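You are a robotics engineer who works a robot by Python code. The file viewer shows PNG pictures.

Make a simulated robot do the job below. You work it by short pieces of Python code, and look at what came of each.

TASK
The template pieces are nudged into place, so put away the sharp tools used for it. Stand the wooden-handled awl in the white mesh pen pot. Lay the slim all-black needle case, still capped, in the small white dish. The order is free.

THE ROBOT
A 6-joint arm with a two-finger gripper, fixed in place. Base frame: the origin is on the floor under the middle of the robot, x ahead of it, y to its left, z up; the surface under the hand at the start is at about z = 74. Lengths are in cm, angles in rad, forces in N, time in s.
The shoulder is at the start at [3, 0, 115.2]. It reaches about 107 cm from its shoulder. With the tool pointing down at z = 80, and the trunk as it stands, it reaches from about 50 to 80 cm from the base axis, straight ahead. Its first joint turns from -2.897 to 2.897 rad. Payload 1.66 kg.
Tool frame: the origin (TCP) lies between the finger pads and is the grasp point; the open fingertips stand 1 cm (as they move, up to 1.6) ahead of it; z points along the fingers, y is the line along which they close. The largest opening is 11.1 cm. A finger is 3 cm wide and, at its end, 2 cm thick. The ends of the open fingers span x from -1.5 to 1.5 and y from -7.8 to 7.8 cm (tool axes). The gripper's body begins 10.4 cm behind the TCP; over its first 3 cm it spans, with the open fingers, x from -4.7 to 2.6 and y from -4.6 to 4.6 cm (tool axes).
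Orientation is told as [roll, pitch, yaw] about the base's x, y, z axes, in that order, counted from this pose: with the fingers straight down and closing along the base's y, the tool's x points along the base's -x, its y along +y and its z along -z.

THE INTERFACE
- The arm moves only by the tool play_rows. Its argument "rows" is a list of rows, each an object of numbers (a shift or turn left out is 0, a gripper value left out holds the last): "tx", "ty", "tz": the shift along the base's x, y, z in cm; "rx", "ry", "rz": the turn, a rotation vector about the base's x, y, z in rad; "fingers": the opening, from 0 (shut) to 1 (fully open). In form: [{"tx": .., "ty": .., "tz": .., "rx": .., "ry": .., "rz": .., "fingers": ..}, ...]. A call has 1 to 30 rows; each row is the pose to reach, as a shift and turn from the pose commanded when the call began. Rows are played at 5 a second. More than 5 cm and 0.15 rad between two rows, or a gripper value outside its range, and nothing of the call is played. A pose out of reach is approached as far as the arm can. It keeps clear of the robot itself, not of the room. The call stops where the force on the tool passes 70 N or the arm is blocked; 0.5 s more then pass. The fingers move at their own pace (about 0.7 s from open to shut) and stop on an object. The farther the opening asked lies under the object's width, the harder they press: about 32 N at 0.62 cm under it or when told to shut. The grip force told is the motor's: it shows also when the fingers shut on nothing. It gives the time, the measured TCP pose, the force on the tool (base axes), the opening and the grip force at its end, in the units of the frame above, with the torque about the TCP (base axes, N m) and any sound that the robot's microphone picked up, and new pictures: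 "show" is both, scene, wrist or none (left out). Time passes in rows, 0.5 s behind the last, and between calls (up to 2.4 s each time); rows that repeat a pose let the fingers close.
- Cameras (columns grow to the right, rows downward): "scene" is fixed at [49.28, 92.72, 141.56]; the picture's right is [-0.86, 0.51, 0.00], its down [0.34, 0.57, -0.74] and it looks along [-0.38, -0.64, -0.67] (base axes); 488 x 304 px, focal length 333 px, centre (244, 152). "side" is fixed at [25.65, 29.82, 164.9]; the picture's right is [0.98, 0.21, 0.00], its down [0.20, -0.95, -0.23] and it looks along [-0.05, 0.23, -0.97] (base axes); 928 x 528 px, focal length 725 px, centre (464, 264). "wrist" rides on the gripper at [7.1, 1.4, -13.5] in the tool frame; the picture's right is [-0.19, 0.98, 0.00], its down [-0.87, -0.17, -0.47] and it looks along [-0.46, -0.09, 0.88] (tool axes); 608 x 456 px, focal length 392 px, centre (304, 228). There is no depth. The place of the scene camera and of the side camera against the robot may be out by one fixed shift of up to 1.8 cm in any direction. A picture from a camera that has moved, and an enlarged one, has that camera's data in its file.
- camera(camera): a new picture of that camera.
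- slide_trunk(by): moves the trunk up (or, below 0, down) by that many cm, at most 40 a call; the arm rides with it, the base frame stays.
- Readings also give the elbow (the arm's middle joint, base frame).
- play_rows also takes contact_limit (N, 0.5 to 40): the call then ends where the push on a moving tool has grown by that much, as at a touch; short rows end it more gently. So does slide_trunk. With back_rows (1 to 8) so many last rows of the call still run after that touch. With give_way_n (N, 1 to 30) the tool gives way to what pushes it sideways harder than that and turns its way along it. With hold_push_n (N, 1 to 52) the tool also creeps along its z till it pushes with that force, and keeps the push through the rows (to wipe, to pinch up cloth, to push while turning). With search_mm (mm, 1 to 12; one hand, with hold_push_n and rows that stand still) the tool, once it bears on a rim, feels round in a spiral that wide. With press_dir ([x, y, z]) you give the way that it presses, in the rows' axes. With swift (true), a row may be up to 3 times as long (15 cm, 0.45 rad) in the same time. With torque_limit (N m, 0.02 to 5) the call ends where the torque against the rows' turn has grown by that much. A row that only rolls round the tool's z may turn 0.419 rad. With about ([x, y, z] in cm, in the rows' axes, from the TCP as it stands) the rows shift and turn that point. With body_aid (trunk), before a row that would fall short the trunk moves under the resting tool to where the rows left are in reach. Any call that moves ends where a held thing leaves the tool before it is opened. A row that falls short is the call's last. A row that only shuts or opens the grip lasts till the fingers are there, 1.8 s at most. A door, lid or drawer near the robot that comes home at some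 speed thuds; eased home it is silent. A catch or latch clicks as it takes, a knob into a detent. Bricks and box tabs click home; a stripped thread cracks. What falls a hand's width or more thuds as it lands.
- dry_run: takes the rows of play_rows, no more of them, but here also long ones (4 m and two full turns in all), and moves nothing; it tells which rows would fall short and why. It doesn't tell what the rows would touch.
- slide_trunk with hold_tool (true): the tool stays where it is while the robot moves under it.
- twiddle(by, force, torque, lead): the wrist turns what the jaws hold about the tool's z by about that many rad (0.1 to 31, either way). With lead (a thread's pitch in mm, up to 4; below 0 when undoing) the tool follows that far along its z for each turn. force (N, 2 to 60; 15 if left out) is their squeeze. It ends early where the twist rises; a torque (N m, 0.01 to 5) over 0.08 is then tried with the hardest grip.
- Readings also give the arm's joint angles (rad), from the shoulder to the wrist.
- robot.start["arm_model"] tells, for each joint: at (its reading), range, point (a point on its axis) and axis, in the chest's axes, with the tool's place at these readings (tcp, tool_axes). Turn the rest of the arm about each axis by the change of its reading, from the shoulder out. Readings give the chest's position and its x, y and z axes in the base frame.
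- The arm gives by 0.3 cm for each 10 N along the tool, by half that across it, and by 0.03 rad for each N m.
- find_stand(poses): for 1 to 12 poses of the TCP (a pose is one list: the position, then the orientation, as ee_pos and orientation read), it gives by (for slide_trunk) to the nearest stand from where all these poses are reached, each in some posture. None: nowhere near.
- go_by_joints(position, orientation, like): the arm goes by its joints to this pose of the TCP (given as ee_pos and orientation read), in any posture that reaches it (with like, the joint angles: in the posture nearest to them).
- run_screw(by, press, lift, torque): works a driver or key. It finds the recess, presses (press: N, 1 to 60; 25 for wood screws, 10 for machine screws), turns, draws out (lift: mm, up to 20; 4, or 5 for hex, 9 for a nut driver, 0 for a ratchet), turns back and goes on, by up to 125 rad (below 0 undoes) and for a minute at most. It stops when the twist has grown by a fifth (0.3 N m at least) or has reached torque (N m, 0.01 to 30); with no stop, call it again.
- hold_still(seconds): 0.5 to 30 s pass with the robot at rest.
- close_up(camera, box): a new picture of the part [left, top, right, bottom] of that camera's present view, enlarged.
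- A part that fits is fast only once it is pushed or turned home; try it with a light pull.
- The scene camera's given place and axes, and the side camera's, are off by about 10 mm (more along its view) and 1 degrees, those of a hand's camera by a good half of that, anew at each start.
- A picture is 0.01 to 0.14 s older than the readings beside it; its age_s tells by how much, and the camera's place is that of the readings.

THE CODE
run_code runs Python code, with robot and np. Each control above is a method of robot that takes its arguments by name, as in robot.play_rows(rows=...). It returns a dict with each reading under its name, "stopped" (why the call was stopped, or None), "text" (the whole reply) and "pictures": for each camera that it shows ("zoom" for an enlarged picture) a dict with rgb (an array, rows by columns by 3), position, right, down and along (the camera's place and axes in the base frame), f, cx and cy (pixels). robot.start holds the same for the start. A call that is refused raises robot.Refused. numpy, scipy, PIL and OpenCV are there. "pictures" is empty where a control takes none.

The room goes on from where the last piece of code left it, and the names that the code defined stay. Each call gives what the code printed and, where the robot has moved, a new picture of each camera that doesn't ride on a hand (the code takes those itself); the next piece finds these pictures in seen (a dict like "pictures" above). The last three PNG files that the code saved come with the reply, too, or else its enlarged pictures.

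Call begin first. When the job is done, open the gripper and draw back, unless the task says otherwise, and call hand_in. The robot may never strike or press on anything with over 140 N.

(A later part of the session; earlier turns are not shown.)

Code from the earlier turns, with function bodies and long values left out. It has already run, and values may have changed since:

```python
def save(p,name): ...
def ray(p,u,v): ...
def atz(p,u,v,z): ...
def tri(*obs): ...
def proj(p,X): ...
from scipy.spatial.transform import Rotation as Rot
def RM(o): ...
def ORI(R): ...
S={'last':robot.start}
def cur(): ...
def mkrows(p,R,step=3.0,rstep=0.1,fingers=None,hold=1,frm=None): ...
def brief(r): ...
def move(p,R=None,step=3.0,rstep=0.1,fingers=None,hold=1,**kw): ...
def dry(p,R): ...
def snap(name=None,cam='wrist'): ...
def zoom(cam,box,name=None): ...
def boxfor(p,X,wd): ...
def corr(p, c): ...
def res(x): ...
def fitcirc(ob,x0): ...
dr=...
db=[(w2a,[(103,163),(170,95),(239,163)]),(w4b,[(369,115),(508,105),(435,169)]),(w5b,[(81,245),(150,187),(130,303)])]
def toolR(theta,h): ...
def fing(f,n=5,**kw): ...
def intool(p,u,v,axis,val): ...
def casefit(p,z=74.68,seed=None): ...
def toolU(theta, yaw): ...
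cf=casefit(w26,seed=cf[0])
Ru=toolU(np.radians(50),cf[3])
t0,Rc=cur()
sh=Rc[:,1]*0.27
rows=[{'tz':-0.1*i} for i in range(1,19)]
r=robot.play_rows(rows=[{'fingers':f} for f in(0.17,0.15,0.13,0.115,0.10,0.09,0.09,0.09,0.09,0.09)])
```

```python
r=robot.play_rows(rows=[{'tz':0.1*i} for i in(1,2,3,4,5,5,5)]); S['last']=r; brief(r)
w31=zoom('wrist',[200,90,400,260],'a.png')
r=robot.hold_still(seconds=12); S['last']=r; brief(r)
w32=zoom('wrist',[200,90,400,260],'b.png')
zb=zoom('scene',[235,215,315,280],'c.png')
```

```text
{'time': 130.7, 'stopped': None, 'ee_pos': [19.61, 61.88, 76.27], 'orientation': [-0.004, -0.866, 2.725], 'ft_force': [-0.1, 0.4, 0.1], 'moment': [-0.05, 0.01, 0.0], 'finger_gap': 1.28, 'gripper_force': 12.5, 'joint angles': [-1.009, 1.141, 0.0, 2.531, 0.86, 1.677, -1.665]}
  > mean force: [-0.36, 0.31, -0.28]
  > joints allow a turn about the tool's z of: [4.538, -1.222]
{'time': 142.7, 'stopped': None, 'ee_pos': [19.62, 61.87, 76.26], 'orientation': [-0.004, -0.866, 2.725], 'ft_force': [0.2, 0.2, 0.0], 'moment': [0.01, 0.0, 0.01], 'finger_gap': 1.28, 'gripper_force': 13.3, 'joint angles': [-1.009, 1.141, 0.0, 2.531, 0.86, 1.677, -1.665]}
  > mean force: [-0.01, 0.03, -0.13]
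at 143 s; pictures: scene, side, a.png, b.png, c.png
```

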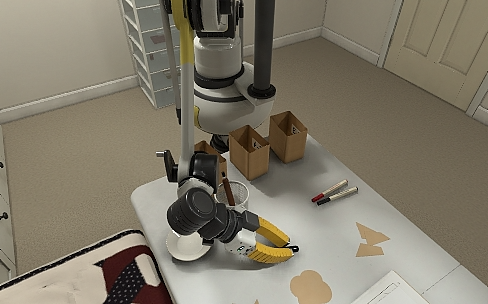

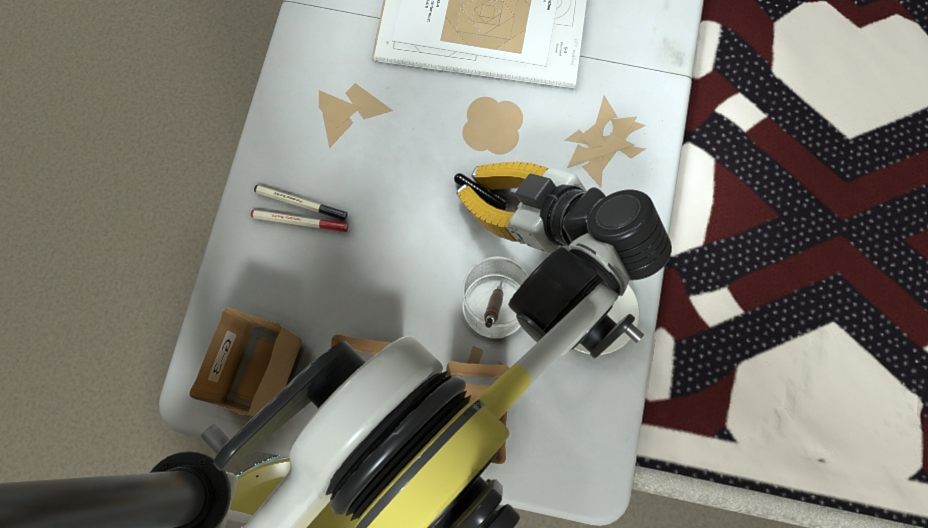

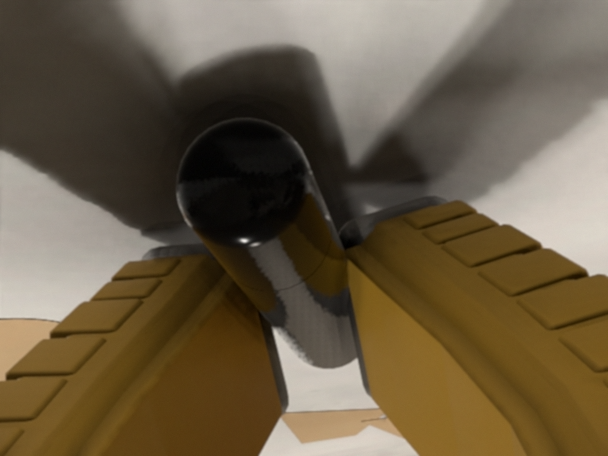

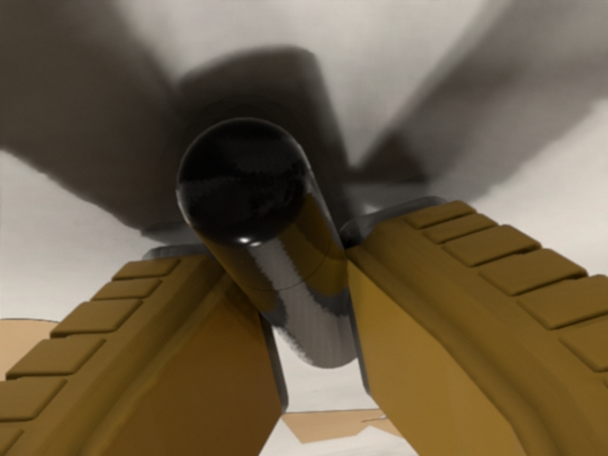

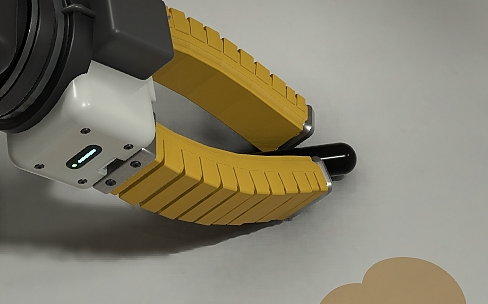

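```python
dc=fitcirc(dr,[37,49,76,5.5]); print(dc, fitcirc(db,[37,49,74.5,3]))
D=np.array([dc[0][0],dc[0][1]])
t0,Rc=cur()
Rd=toolU(np.radians(49.7),np.radians(135))
dry([33,60,79.5],Rc); dry([D[0],D[1],76],Rd)
r=move(t0+[0,0,2.5],Rc,step=0.5); assert not r['stopped']
r=move([33,60,79.5],Rot.from_euler('z',-0.2).as_matrix()@Rc,step=0.8,rstep=0.03); assert not r['stopped'] and r['gripper_force']>8
r=move([D[0],D[1],79.5],Rd,step=0.7,rstep=0.03,hold=3); assert not r['stopped']
w33=snap('a.png')
zs=zoom('side',[520,240,700,390],'b.png')
zb=zoom('scene',[130,190,240,290],'c.png')
```

```text
(array([36.99, 49.07, 76.15,  5.39]), np.float64(0.12)) (array([37.02, 49.05, 74.59,  3.12]), np.float64(0.18))
every row is in reach
every row is in reach
{'time': 144.1, 'stopped': None, 'ee_pos': [19.78, 61.93, 78.88], 'orientation': [-0.004, -0.866, 2.725], 'ft_force': [-0.3, -0.1, 0.4], 'moment': [0.01, 0.01, 0.0], 'finger_gap': 1.28, 'gripper_force': 13.3, 'joint angles': [-1.009, 1.087, 0.0, 2.496, 0.86, 1.677, -1.665]}
  > joints allow a turn about the tool's z of: [4.538, -1.222]
{'time': 148.0, 'stopped': None, 'ee_pos': [33.02, 60.04, 79.54], 'orientation': [-0.005, -0.873, 2.527], 'ft_force': [-1.0, -0.4, -0.5], 'moment': [-0.01, 0.0, -0.01], 'finger_gap': 1.28, 'gripper_force': 12.9, 'joint angles': [-0.819, 1.126, 0.0, 2.414, 0.869, 1.67, -1.66]}
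  > joints allow a turn about the tool's z of: [4.538, -1.222]
{'time': 152.1, 'stopped': None, 'ee_pos': [36.8, 49.05, 79.31], 'orientation': [0.003, -0.859, 2.352], 'ft_force': [-0.9, 0.5, -0.4], 'moment': [-0.02, -0.02, 0.02], 'finger_gap': 1.28, 'gripper_force': 12.9, 'joint angles': [-0.646, 1.0, 0.0, 2.606, 0.853, 1.677, -1.66]}
  > mean force: [0.15, -0.02, 0.31]
  > joints allow a turn about the tool's z of: [4.538, -1.222]
at 152 s; pictures: scene, side, a.png, b.png, c.png
```

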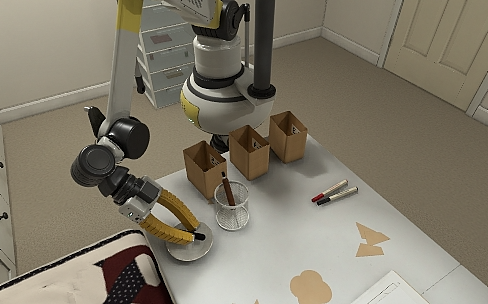

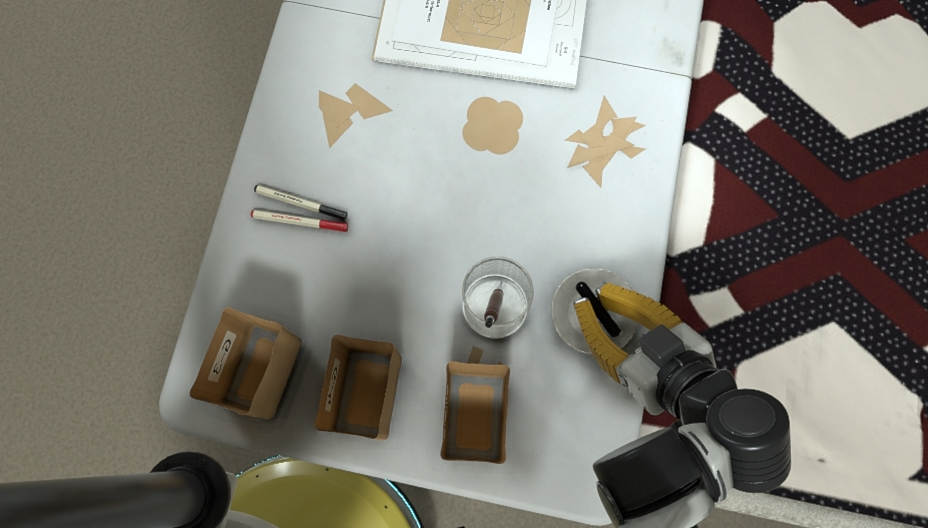

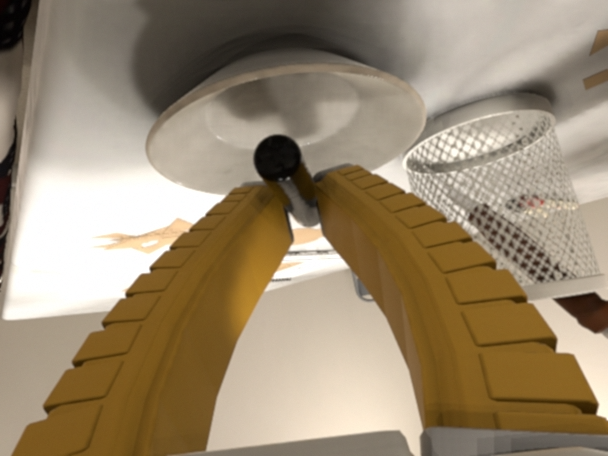

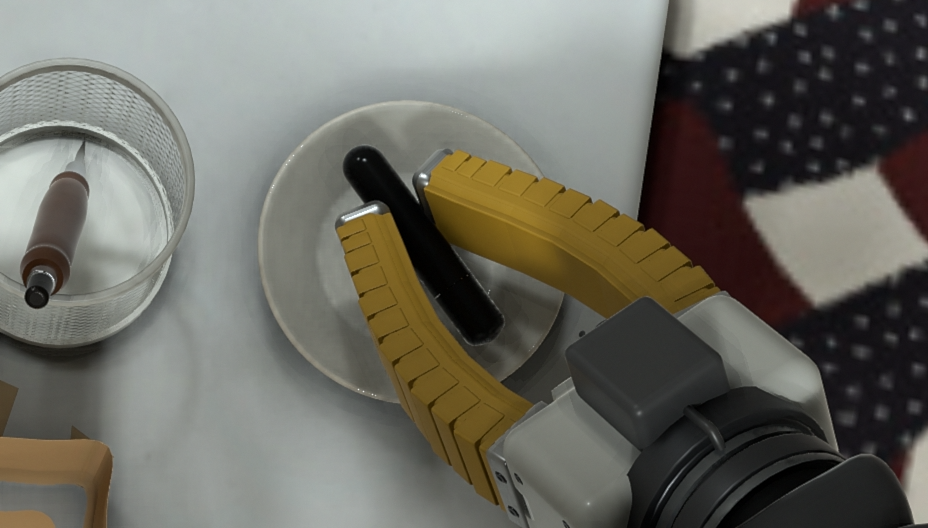

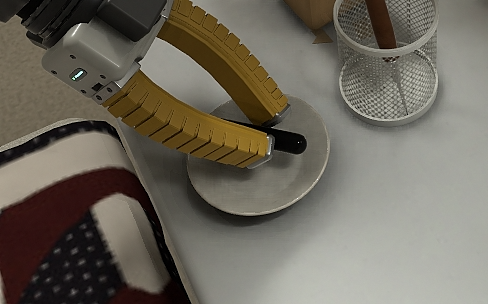

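```python
dz=-0.7
cc=(atz(zs,351,148,78.1+dz)+atz(zs,494,342,78.1+dz))/2
dd=atz(zs,414,252,76.15+dz)
print(cc,dd,cc-dd)
t0,Rc=cur(); off=np.clip((dd-cc)[:2],-0.5,0.5)
r=move([t0[0]+off[0],t0[1]+off[1],77.7],Rc,step=0.4,hold=3,contact_limit=2.5); assert not r['stopped']
rows=[{'tz':-0.08*i} for i in range(1,19)]
r=robot.play_rows(rows=rows,contact_limit=1.5); S['last']=r; brief(r)
w34=zoom('wrist',[130,40,470,295],'a.png')
zs=zoom('side',[520,240,700,390],'b.png')
zb=zoom('scene',[140,200,230,280],'c.png')
```

```text
[38.4858086  48.27349098 77.4       ] [38.54589828 48.34746992 75.45      ] [-0.06008968 -0.07397893  1.95      ]
{'time': 153.9, 'stopped': None, 'ee_pos': [36.96, 49.09, 77.62], 'orientation': [0.003, -0.859, 2.352], 'ft_force': [-0.2, 0.0, 0.6], 'moment': [-0.04, 0.01, 0.02], 'finger_gap': 1.28, 'gripper_force': 12.7, 'joint angles': [-0.646, 1.04, 0.0, 2.628, 0.855, 1.676, -1.66]}
  > mean force: [-0.2, -0.34, -0.05]
  > joints allow a turn about the tool's z of: [4.538, -1.222]
{'time': 156.2, 'stopped': "stopped in row 9: the force on the tool changed by as much as was asked; the commanded pose now lies on the row's line, as far along as the tool got", 'ee_pos': [36.94, 49.09, 77.41], 'orientation': [0.003, -0.859, 2.352], 'ft_force': [-0.4, -0.1, -0.1], 'moment': [0.02, -0.01, -0.01], 'finger_gap': 1.32, 'gripper_force': 12.8, 'joint angles': [-0.646, 1.051, 0.0, 2.634, 0.853, 1.677, -1.66]}
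  > joints allow a turn about the tool's z of: [4.538, -1.222]
  > stopped in row 9: the force on the tool changed by as much as was asked; the commanded pose now lies on the row's line, as far along as the tool got
at 156 s; pictures: scene, side, a.png, b.png, c.png
```

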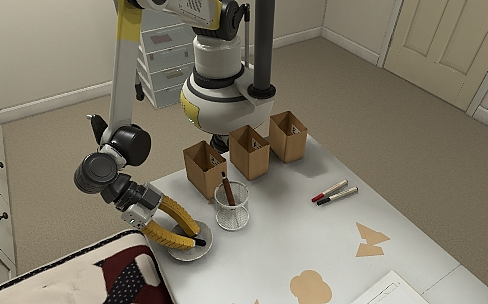

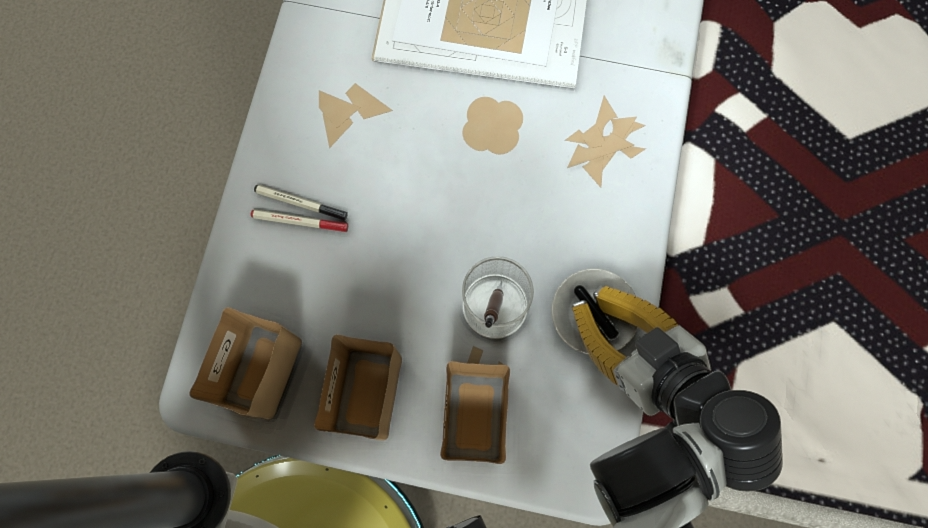

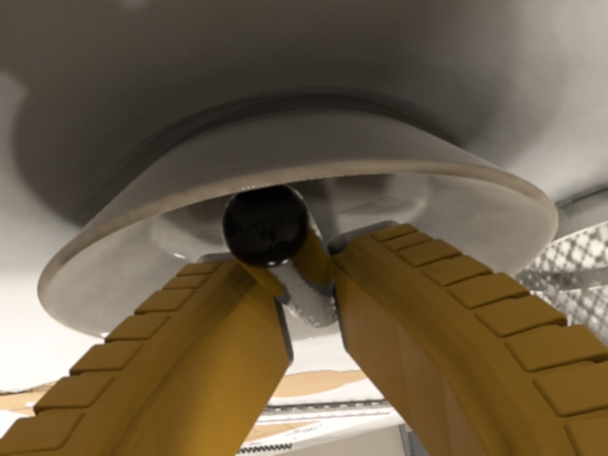

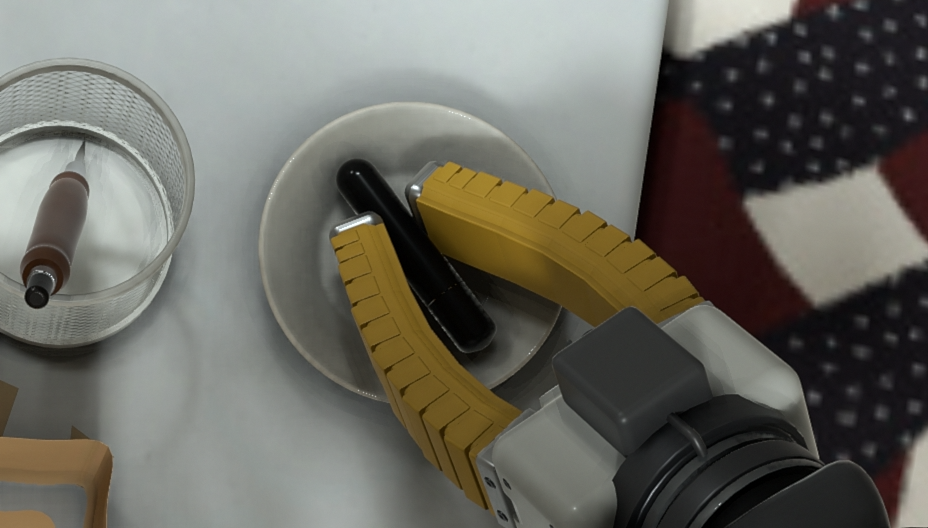

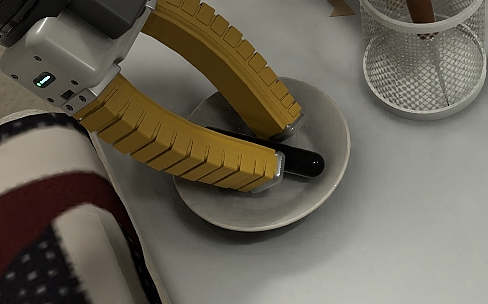

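```python
r=robot.play_rows(rows=[{'fingers':f} for f in(0.12,0.13,0.14,0.15,0.16,0.17,0.18,0.2,0.22,0.22,0.22,0.22)]); S['last']=r; brief(r)
w35=zoom('wrist',[130,40,470,295],'a.png')
zs=zoom('side',[520,240,700,390],'b.png')
```

```text
{'time': 159.3, 'stopped': None, 'ee_pos': [36.94, 49.08, 77.42], 'orientation': [0.007, -0.866, 2.349], 'ft_force': [0.4, -0.7, -0.2], 'moment': [-0.02, 0.01, -0.03], 'finger_gap': 2.53, 'gripper_force': 2.5, 'joint angles': [-0.644, 1.054, 0.0, 2.635, 0.862, 1.681, -1.66]}
  > mean force: [-0.01, -0.03, 0.28]
  > joints allow a turn about the tool's z of: [4.538, -1.222]
at 159 s; pictures: scene, side, a.png, b.png
```

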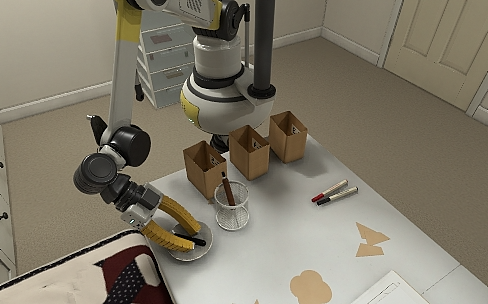

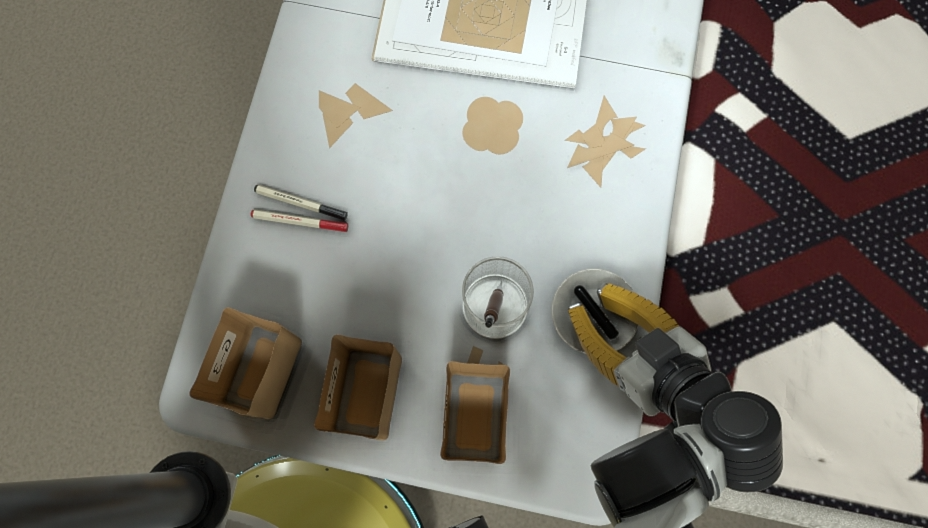

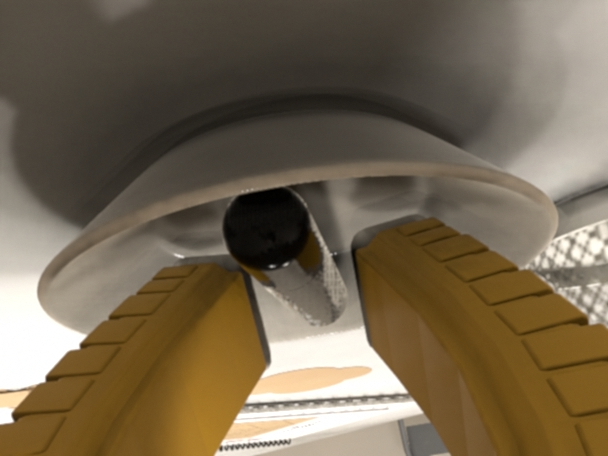

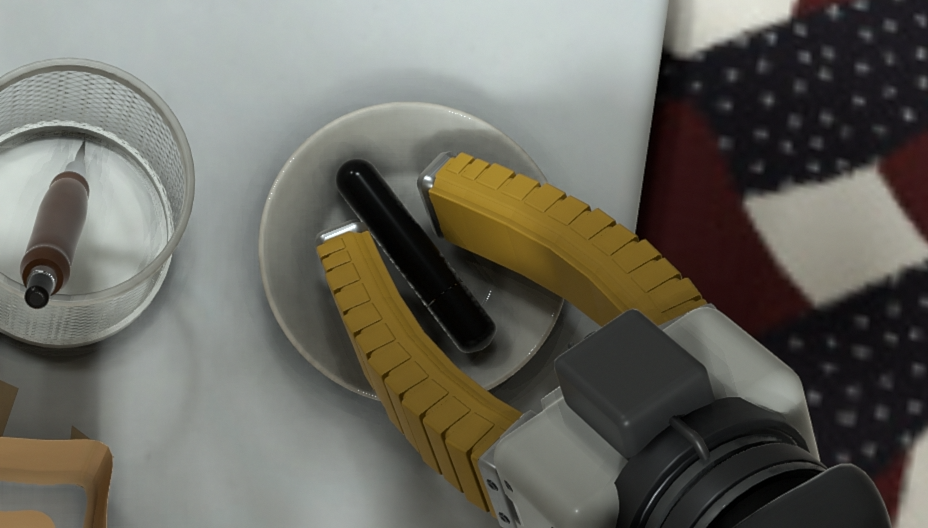

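```python
t0,Rc=cur()
r=move(t0+[0,0,4],Rc,step=0.6); assert not r['stopped']
r=move(t0+[0,0,20],Rc,step=2); assert not r['stopped']
Rh=RM([0,0,np.pi/2]); dry([40,36,106],Rh)
r=move([40,36,106],Rh,step=2,rstep=0.08,fingers=1.0,hold=2)
r=robot.hold_still(seconds=3); S['last']=r
wf=snap()
zoom('wrist',boxfor(wf,[31,48.5,78],280),'a.png')
zoom('side',[420,220,680,380],'b.png')
zoom('scene',[150,160,300,280],'c.png');
```

```text
{'time': 161.1, 'stopped': None, 'ee_pos': [36.87, 48.95, 81.3], 'orientation': [0.007, -0.866, 2.349], 'ft_force': [0.4, 0.4, -0.8], 'moment': [0.01, -0.02, 0.01], 'finger_gap': 2.53, 'gripper_force': 2.3, 'joint angles': [-0.642, 0.96, 0.0, 2.576, 0.86, 1.681, -1.66]}
  > joints allow a turn about the tool's z of: [4.538, -1.222]
{'time': 163.3, 'stopped': None, 'ee_pos': [36.97, 49.09, 97.3], 'orientation': [0.006, -0.864, 2.348], 'ft_force': [-0.4, -0.2, 0.1], 'moment': [0.0, -0.04, -0.01], 'finger_gap': 2.53, 'gripper_force': 2.1, 'joint angles': [-0.646, 0.642, 0.0, 2.246, 0.859, 1.679, -1.658]}
  > joints allow a turn about the tool's z of: [4.538, -1.222]
every row is in reach
{'time': 166.8, 'stopped': None, 'ee_pos': [40.13, 36.09, 106.17], 'orientation': [0.003, -0.002, 1.571], 'ft_force': [-0.3, 0.5, 0.0], 'moment': [-0.02, -0.02, 0.01], 'finger_gap': 11.09, 'gripper_force': 0.4, 'joint angles': [-0.771, 0.237, 0.0, 1.876, 0.002, 1.571, -0.801]}
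  > mean force: [-0.09, -0.34, 0.18]
  > joints allow a turn about the tool's z of: [3.665, -2.094]
at 170 s; pictures: scene, side, a.png, b.png, c.png
```

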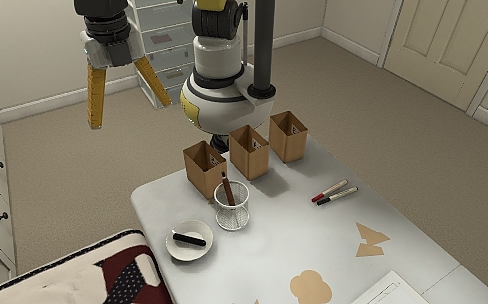

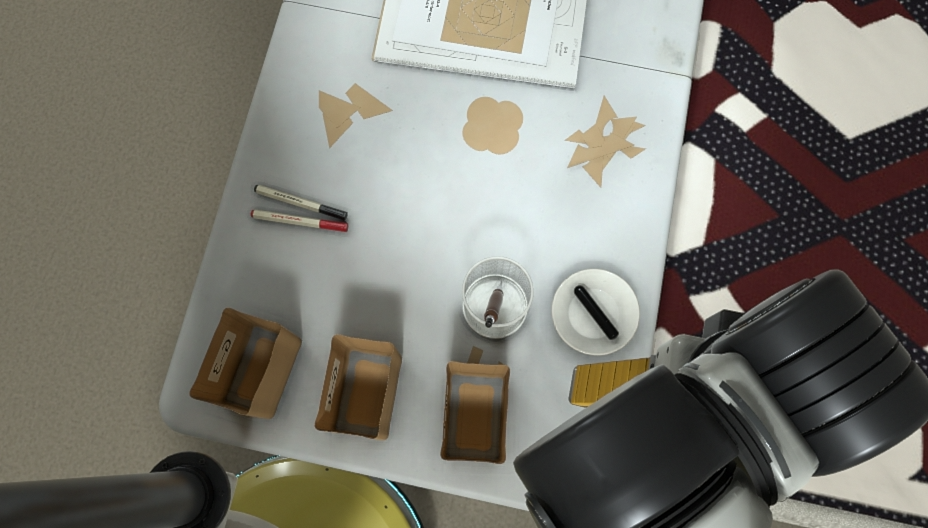

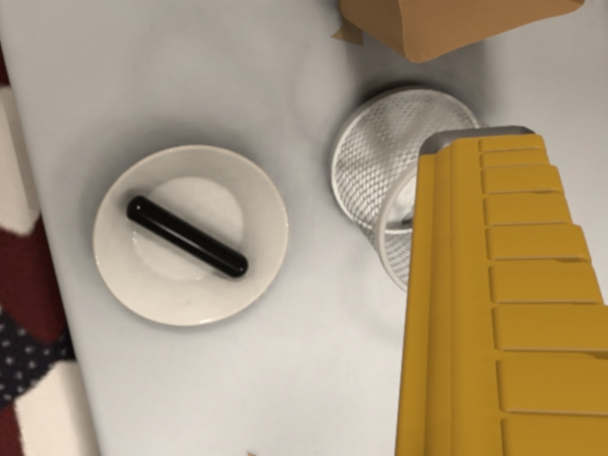

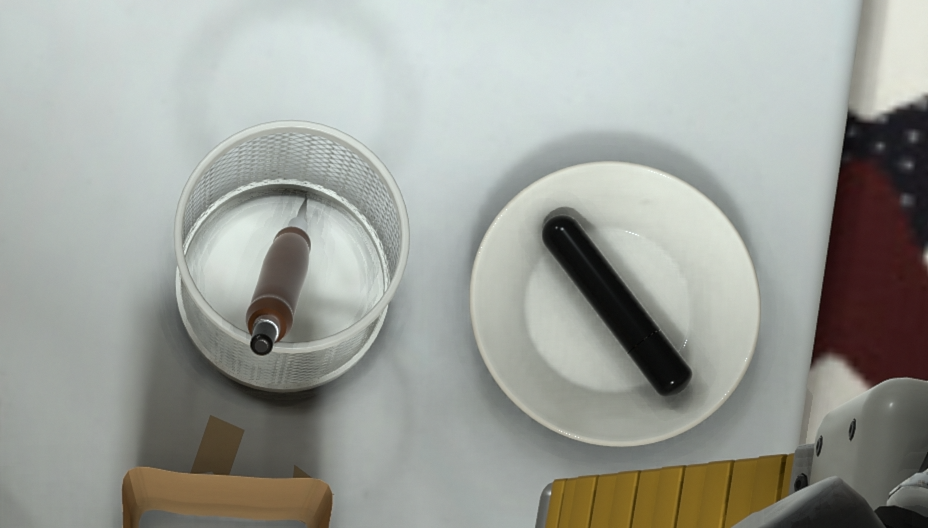

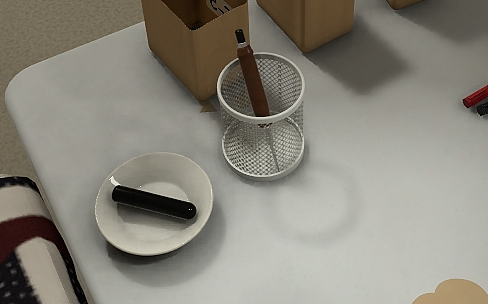

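Request:
hand_in()

```text
Handed in.
```

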